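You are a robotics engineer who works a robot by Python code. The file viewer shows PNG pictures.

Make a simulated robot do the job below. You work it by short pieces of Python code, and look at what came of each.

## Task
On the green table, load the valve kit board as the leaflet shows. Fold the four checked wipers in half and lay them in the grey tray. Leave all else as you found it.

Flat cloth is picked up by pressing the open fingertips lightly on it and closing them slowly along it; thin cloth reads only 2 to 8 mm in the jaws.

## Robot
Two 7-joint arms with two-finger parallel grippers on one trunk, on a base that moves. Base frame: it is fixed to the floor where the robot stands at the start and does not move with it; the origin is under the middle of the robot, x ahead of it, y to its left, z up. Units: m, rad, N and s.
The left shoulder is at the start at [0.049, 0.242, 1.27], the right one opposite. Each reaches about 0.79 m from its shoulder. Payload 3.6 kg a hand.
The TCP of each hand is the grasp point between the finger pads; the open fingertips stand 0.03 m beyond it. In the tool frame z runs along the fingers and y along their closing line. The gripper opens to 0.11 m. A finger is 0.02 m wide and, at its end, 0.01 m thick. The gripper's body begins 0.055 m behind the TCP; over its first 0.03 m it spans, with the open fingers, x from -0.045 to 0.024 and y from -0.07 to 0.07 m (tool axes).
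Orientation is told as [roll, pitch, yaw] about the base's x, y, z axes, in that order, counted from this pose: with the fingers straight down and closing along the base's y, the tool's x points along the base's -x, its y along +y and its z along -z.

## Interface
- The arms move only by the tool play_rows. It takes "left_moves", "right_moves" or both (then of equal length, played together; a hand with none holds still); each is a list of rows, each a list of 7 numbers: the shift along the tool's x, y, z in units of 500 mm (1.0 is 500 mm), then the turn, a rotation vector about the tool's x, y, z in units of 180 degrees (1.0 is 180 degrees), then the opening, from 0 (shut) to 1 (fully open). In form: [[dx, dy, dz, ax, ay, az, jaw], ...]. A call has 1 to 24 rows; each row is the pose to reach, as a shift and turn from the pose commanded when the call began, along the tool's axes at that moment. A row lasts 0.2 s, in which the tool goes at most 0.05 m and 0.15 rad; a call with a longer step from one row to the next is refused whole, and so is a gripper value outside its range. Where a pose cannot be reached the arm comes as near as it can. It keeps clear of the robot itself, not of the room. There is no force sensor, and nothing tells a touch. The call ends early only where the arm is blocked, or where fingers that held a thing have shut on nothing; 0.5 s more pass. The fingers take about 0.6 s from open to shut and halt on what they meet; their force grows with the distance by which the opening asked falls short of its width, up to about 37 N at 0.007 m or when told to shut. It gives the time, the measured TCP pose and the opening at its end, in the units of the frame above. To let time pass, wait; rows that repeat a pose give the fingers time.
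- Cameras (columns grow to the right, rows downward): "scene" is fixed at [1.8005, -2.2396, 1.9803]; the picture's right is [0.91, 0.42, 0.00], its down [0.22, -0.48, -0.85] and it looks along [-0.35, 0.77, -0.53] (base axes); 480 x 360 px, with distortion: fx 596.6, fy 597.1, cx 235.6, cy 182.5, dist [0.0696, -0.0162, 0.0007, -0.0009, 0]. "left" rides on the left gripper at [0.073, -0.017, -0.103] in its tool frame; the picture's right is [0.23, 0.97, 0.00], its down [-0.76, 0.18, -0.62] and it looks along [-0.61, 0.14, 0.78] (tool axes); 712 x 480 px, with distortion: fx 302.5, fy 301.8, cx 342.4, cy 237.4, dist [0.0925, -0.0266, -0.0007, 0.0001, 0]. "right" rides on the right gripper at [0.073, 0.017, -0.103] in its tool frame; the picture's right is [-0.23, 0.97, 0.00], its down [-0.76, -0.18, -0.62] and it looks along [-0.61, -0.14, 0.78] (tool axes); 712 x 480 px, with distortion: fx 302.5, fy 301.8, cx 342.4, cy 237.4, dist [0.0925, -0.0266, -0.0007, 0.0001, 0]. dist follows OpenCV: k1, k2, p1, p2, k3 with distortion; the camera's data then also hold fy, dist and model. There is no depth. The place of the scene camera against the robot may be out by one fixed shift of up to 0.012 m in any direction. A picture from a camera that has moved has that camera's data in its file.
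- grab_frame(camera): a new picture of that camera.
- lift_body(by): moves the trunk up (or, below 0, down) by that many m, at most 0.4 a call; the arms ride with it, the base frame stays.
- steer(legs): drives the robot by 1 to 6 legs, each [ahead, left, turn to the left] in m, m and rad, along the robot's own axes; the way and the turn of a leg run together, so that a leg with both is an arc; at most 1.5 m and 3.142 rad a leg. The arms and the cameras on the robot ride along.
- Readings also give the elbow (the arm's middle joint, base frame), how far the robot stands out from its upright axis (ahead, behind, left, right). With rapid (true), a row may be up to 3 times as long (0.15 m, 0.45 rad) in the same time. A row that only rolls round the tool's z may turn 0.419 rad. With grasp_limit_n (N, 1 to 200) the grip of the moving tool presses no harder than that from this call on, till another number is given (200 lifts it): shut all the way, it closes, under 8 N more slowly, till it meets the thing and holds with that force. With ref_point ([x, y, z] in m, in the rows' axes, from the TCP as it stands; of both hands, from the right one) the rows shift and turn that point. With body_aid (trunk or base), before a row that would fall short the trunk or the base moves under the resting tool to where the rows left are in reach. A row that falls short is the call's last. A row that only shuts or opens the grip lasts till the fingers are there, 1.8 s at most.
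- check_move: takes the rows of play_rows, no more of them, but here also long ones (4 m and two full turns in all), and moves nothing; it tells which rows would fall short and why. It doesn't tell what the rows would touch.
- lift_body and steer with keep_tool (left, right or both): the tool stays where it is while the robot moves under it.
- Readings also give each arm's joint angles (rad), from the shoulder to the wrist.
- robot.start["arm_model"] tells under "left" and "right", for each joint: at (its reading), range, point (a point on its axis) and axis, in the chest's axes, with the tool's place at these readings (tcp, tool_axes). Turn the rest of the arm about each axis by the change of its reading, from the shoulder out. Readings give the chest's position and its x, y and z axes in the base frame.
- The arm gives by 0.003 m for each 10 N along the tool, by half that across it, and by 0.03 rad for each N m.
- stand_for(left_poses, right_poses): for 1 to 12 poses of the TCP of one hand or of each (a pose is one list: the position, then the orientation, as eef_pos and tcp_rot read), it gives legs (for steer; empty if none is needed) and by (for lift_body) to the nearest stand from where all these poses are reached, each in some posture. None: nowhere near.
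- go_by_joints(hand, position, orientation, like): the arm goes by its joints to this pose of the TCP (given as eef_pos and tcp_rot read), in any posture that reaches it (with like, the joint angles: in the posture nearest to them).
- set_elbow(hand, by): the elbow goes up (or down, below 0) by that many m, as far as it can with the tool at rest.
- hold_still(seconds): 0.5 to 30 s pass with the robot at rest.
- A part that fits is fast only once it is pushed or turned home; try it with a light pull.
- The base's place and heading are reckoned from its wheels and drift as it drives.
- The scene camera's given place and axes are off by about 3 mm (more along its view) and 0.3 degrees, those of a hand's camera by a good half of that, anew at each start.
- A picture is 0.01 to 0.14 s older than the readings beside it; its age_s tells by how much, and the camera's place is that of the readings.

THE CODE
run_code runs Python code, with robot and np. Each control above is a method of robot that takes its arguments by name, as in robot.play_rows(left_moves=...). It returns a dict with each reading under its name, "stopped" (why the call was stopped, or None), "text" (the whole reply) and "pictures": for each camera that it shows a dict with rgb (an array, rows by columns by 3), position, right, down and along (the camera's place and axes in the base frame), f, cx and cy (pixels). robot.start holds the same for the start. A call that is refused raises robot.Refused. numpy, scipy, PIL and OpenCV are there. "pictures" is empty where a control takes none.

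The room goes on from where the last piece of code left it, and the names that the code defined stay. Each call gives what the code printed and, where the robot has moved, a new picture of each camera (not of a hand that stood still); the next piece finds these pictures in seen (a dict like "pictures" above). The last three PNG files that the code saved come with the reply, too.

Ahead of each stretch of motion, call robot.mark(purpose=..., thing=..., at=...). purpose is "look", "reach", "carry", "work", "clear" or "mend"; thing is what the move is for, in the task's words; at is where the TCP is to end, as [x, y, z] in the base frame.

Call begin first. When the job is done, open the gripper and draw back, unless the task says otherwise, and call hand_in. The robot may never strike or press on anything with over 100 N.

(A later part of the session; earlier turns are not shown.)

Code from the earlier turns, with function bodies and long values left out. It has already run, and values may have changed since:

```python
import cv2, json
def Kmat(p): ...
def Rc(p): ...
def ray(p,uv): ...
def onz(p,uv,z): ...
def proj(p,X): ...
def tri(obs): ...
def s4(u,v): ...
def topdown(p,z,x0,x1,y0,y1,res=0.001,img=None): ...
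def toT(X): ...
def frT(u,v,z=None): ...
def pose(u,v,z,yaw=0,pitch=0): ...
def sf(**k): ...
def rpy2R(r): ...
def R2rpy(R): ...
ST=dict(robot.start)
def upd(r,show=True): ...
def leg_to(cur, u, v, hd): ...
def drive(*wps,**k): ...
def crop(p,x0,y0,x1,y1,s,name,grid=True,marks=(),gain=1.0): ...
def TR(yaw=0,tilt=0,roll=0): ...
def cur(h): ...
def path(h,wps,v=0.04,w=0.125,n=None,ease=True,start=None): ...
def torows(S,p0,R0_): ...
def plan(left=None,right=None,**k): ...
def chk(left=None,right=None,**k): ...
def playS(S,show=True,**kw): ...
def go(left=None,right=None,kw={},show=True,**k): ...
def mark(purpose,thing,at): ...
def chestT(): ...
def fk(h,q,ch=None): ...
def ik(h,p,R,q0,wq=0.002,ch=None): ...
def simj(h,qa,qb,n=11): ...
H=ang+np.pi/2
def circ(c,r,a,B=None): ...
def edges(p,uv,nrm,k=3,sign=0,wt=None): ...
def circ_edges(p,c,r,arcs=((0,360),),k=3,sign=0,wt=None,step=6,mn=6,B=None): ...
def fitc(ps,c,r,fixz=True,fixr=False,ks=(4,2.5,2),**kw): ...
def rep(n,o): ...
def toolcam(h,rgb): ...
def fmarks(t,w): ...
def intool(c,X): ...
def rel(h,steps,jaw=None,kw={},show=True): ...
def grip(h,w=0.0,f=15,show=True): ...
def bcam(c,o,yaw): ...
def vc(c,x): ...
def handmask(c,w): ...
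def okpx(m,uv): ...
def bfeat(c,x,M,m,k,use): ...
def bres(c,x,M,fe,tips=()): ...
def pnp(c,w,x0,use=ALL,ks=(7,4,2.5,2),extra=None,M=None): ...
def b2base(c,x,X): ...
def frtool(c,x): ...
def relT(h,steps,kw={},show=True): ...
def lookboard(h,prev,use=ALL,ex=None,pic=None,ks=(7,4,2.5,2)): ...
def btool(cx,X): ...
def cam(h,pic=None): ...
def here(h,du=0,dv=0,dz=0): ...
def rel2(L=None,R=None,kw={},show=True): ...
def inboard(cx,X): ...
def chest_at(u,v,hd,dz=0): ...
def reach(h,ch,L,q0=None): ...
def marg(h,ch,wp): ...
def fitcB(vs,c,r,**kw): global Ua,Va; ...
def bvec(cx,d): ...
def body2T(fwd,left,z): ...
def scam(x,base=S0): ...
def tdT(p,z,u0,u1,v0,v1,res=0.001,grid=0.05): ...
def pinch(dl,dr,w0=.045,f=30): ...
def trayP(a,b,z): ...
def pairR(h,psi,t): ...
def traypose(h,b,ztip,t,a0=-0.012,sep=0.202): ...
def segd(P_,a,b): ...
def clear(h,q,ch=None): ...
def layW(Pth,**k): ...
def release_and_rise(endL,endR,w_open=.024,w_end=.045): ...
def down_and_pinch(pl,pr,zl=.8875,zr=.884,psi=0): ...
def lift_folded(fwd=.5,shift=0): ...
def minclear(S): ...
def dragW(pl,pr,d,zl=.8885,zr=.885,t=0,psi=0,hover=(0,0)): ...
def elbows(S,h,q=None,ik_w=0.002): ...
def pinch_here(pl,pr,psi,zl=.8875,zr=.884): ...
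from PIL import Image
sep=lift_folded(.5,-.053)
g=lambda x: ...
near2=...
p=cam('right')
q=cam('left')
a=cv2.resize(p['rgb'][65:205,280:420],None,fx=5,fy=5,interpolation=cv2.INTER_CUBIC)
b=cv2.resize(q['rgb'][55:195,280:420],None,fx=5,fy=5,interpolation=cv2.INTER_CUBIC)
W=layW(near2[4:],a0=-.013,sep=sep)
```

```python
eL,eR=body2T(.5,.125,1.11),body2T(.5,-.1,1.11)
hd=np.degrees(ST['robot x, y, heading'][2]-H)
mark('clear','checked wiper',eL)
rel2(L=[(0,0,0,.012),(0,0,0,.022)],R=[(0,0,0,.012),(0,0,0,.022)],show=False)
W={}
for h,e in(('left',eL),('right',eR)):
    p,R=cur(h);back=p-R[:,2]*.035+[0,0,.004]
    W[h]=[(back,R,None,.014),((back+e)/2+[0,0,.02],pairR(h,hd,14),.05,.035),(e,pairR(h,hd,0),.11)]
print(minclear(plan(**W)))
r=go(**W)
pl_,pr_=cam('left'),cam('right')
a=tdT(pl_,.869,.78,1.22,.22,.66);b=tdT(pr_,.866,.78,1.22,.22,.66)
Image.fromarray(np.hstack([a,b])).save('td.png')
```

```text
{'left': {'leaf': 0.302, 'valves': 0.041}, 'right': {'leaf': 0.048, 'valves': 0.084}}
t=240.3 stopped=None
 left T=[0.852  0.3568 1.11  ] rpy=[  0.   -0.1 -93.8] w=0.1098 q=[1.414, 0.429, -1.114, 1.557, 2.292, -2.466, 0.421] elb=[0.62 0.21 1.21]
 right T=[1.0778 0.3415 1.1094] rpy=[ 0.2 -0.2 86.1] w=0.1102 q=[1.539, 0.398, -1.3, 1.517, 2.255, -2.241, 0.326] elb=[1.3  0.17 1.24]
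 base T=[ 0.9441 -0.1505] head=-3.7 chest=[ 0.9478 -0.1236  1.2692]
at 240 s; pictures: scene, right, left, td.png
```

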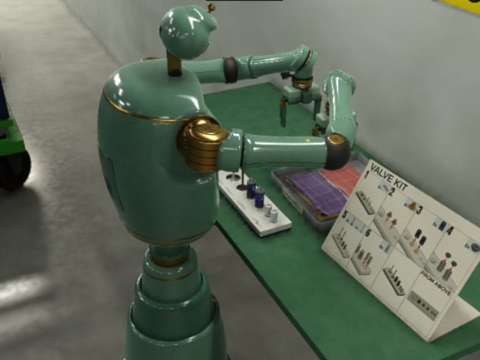

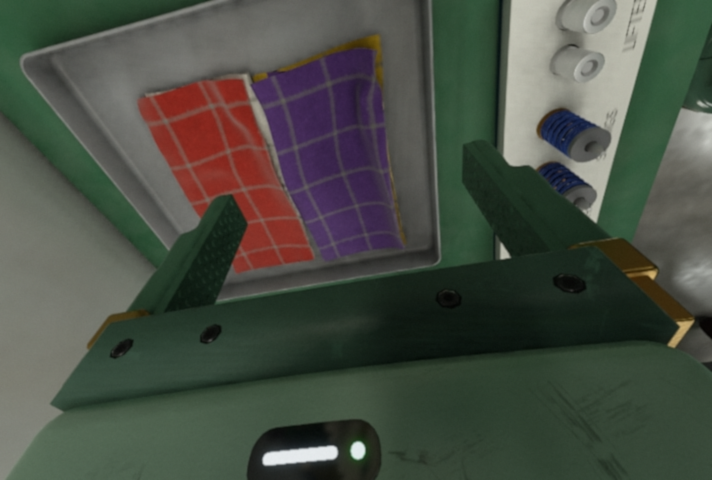

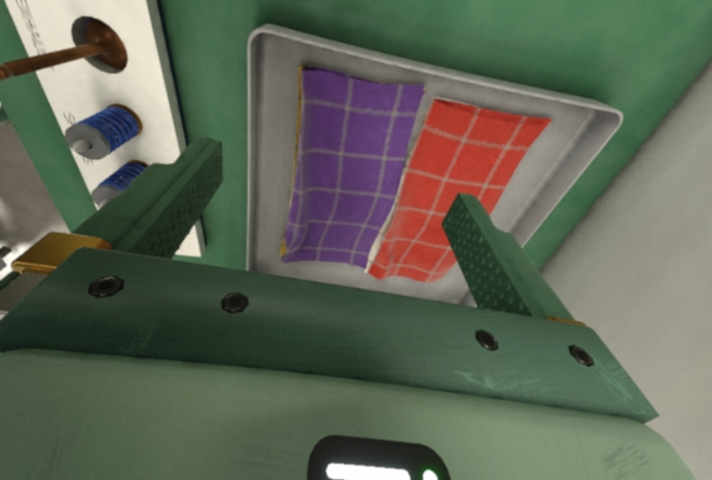

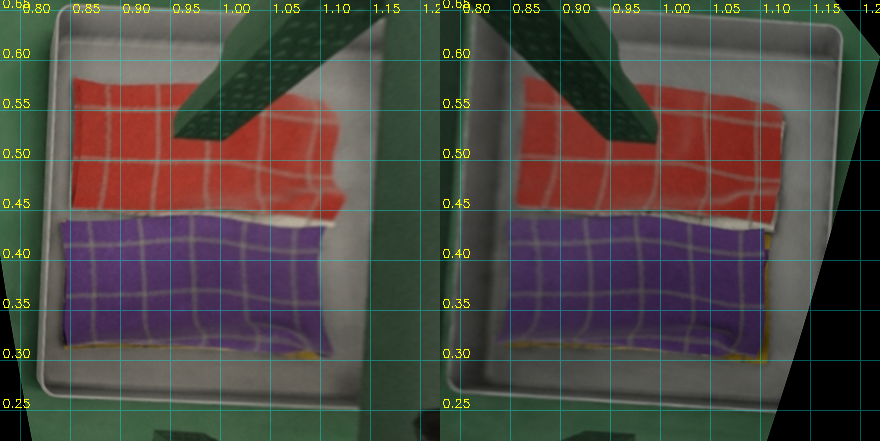

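```python
p=cam('right');q=cam('left');s=robot.grab_frame(camera='scene')['pictures']['scene']
a=cv2.resize(p['rgb'][20:290,120:430],None,fx=4,fy=4,interpolation=cv2.INTER_CUBIC)
b=cv2.resize(q['rgb'][40:310,260:570],None,fx=4,fy=4,interpolation=cv2.INTER_CUBIC)
c=cv2.resize(s['rgb'][140:290,200:480],None,fx=5,fy=5,interpolation=cv2.INTER_CUBIC)
g2=lambda x:(255*(x/255.)**.75).astype('u1')
Image.fromarray(g2(a)).save('z1.png');Image.fromarray(g2(b)).save('z2.png');Image.fromarray(g2(c)).save('z3.png')
```

```text
at 240 s; pictures: z1.png, z2.png, z3.png
```

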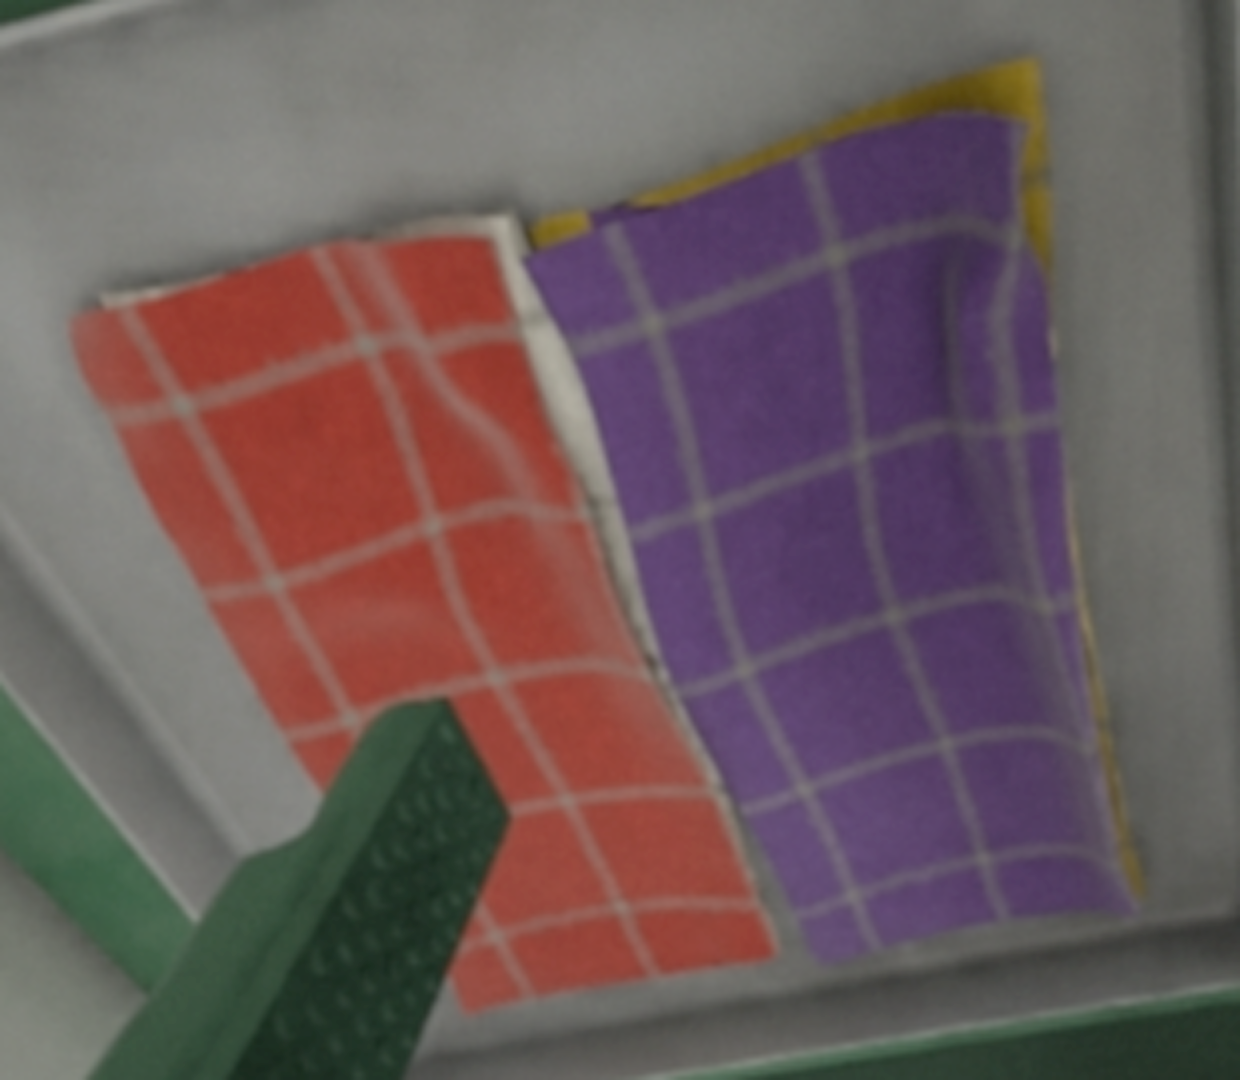

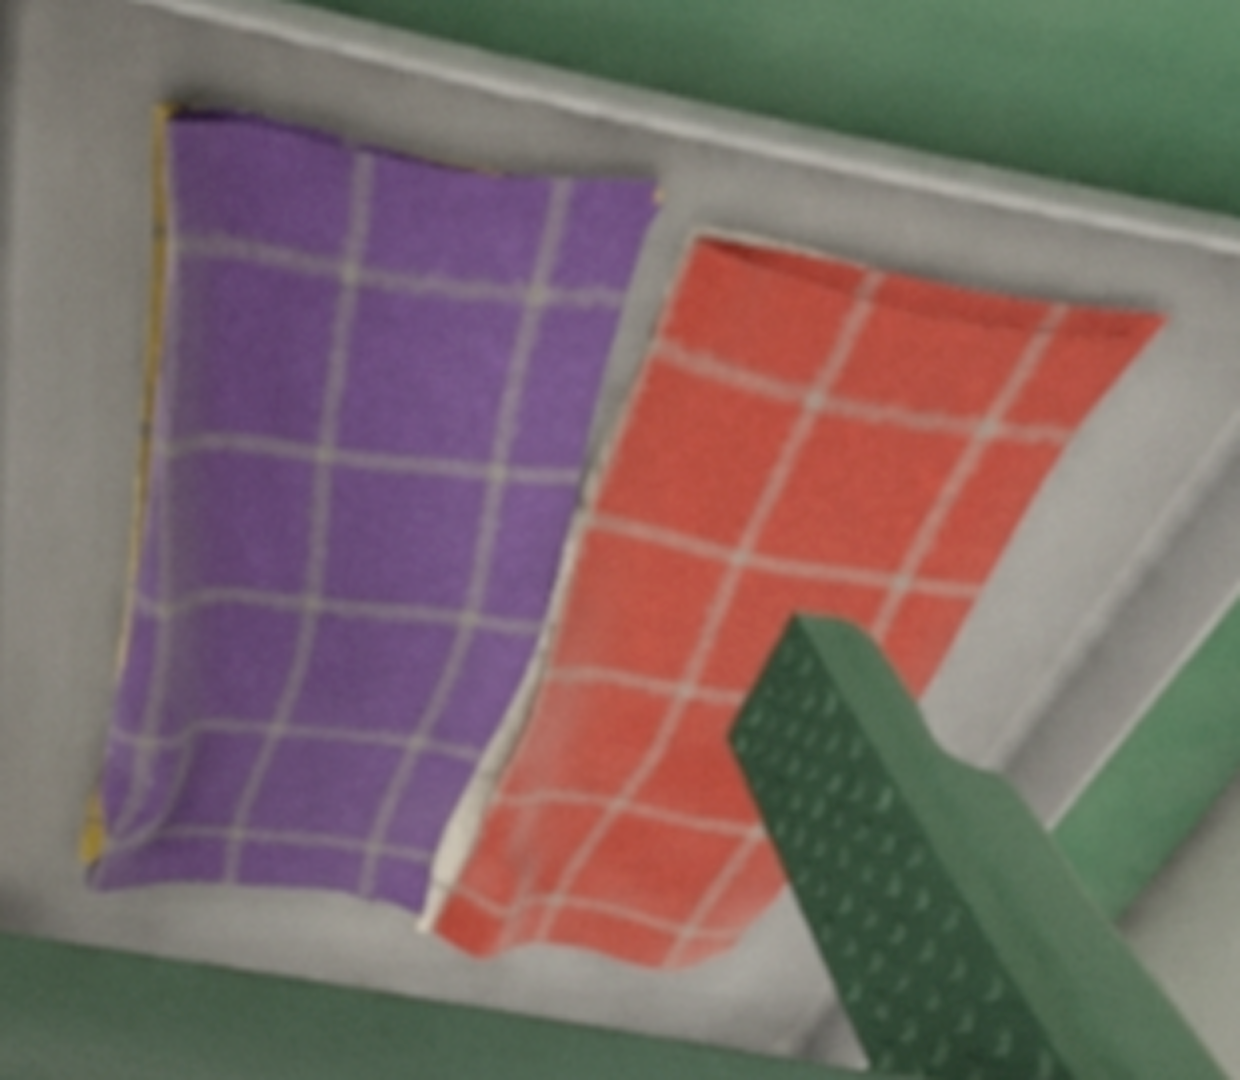

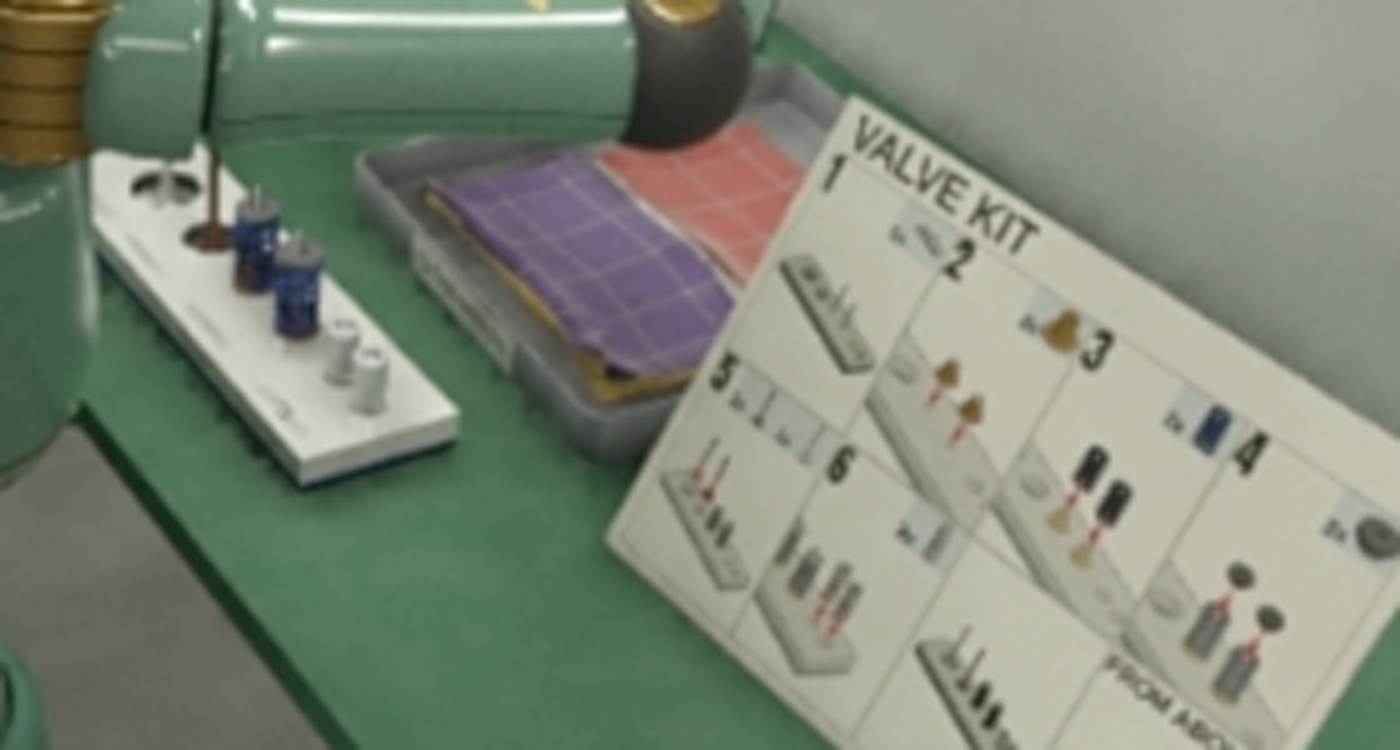

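Request:
hand_in()

```text
Handed in.
```

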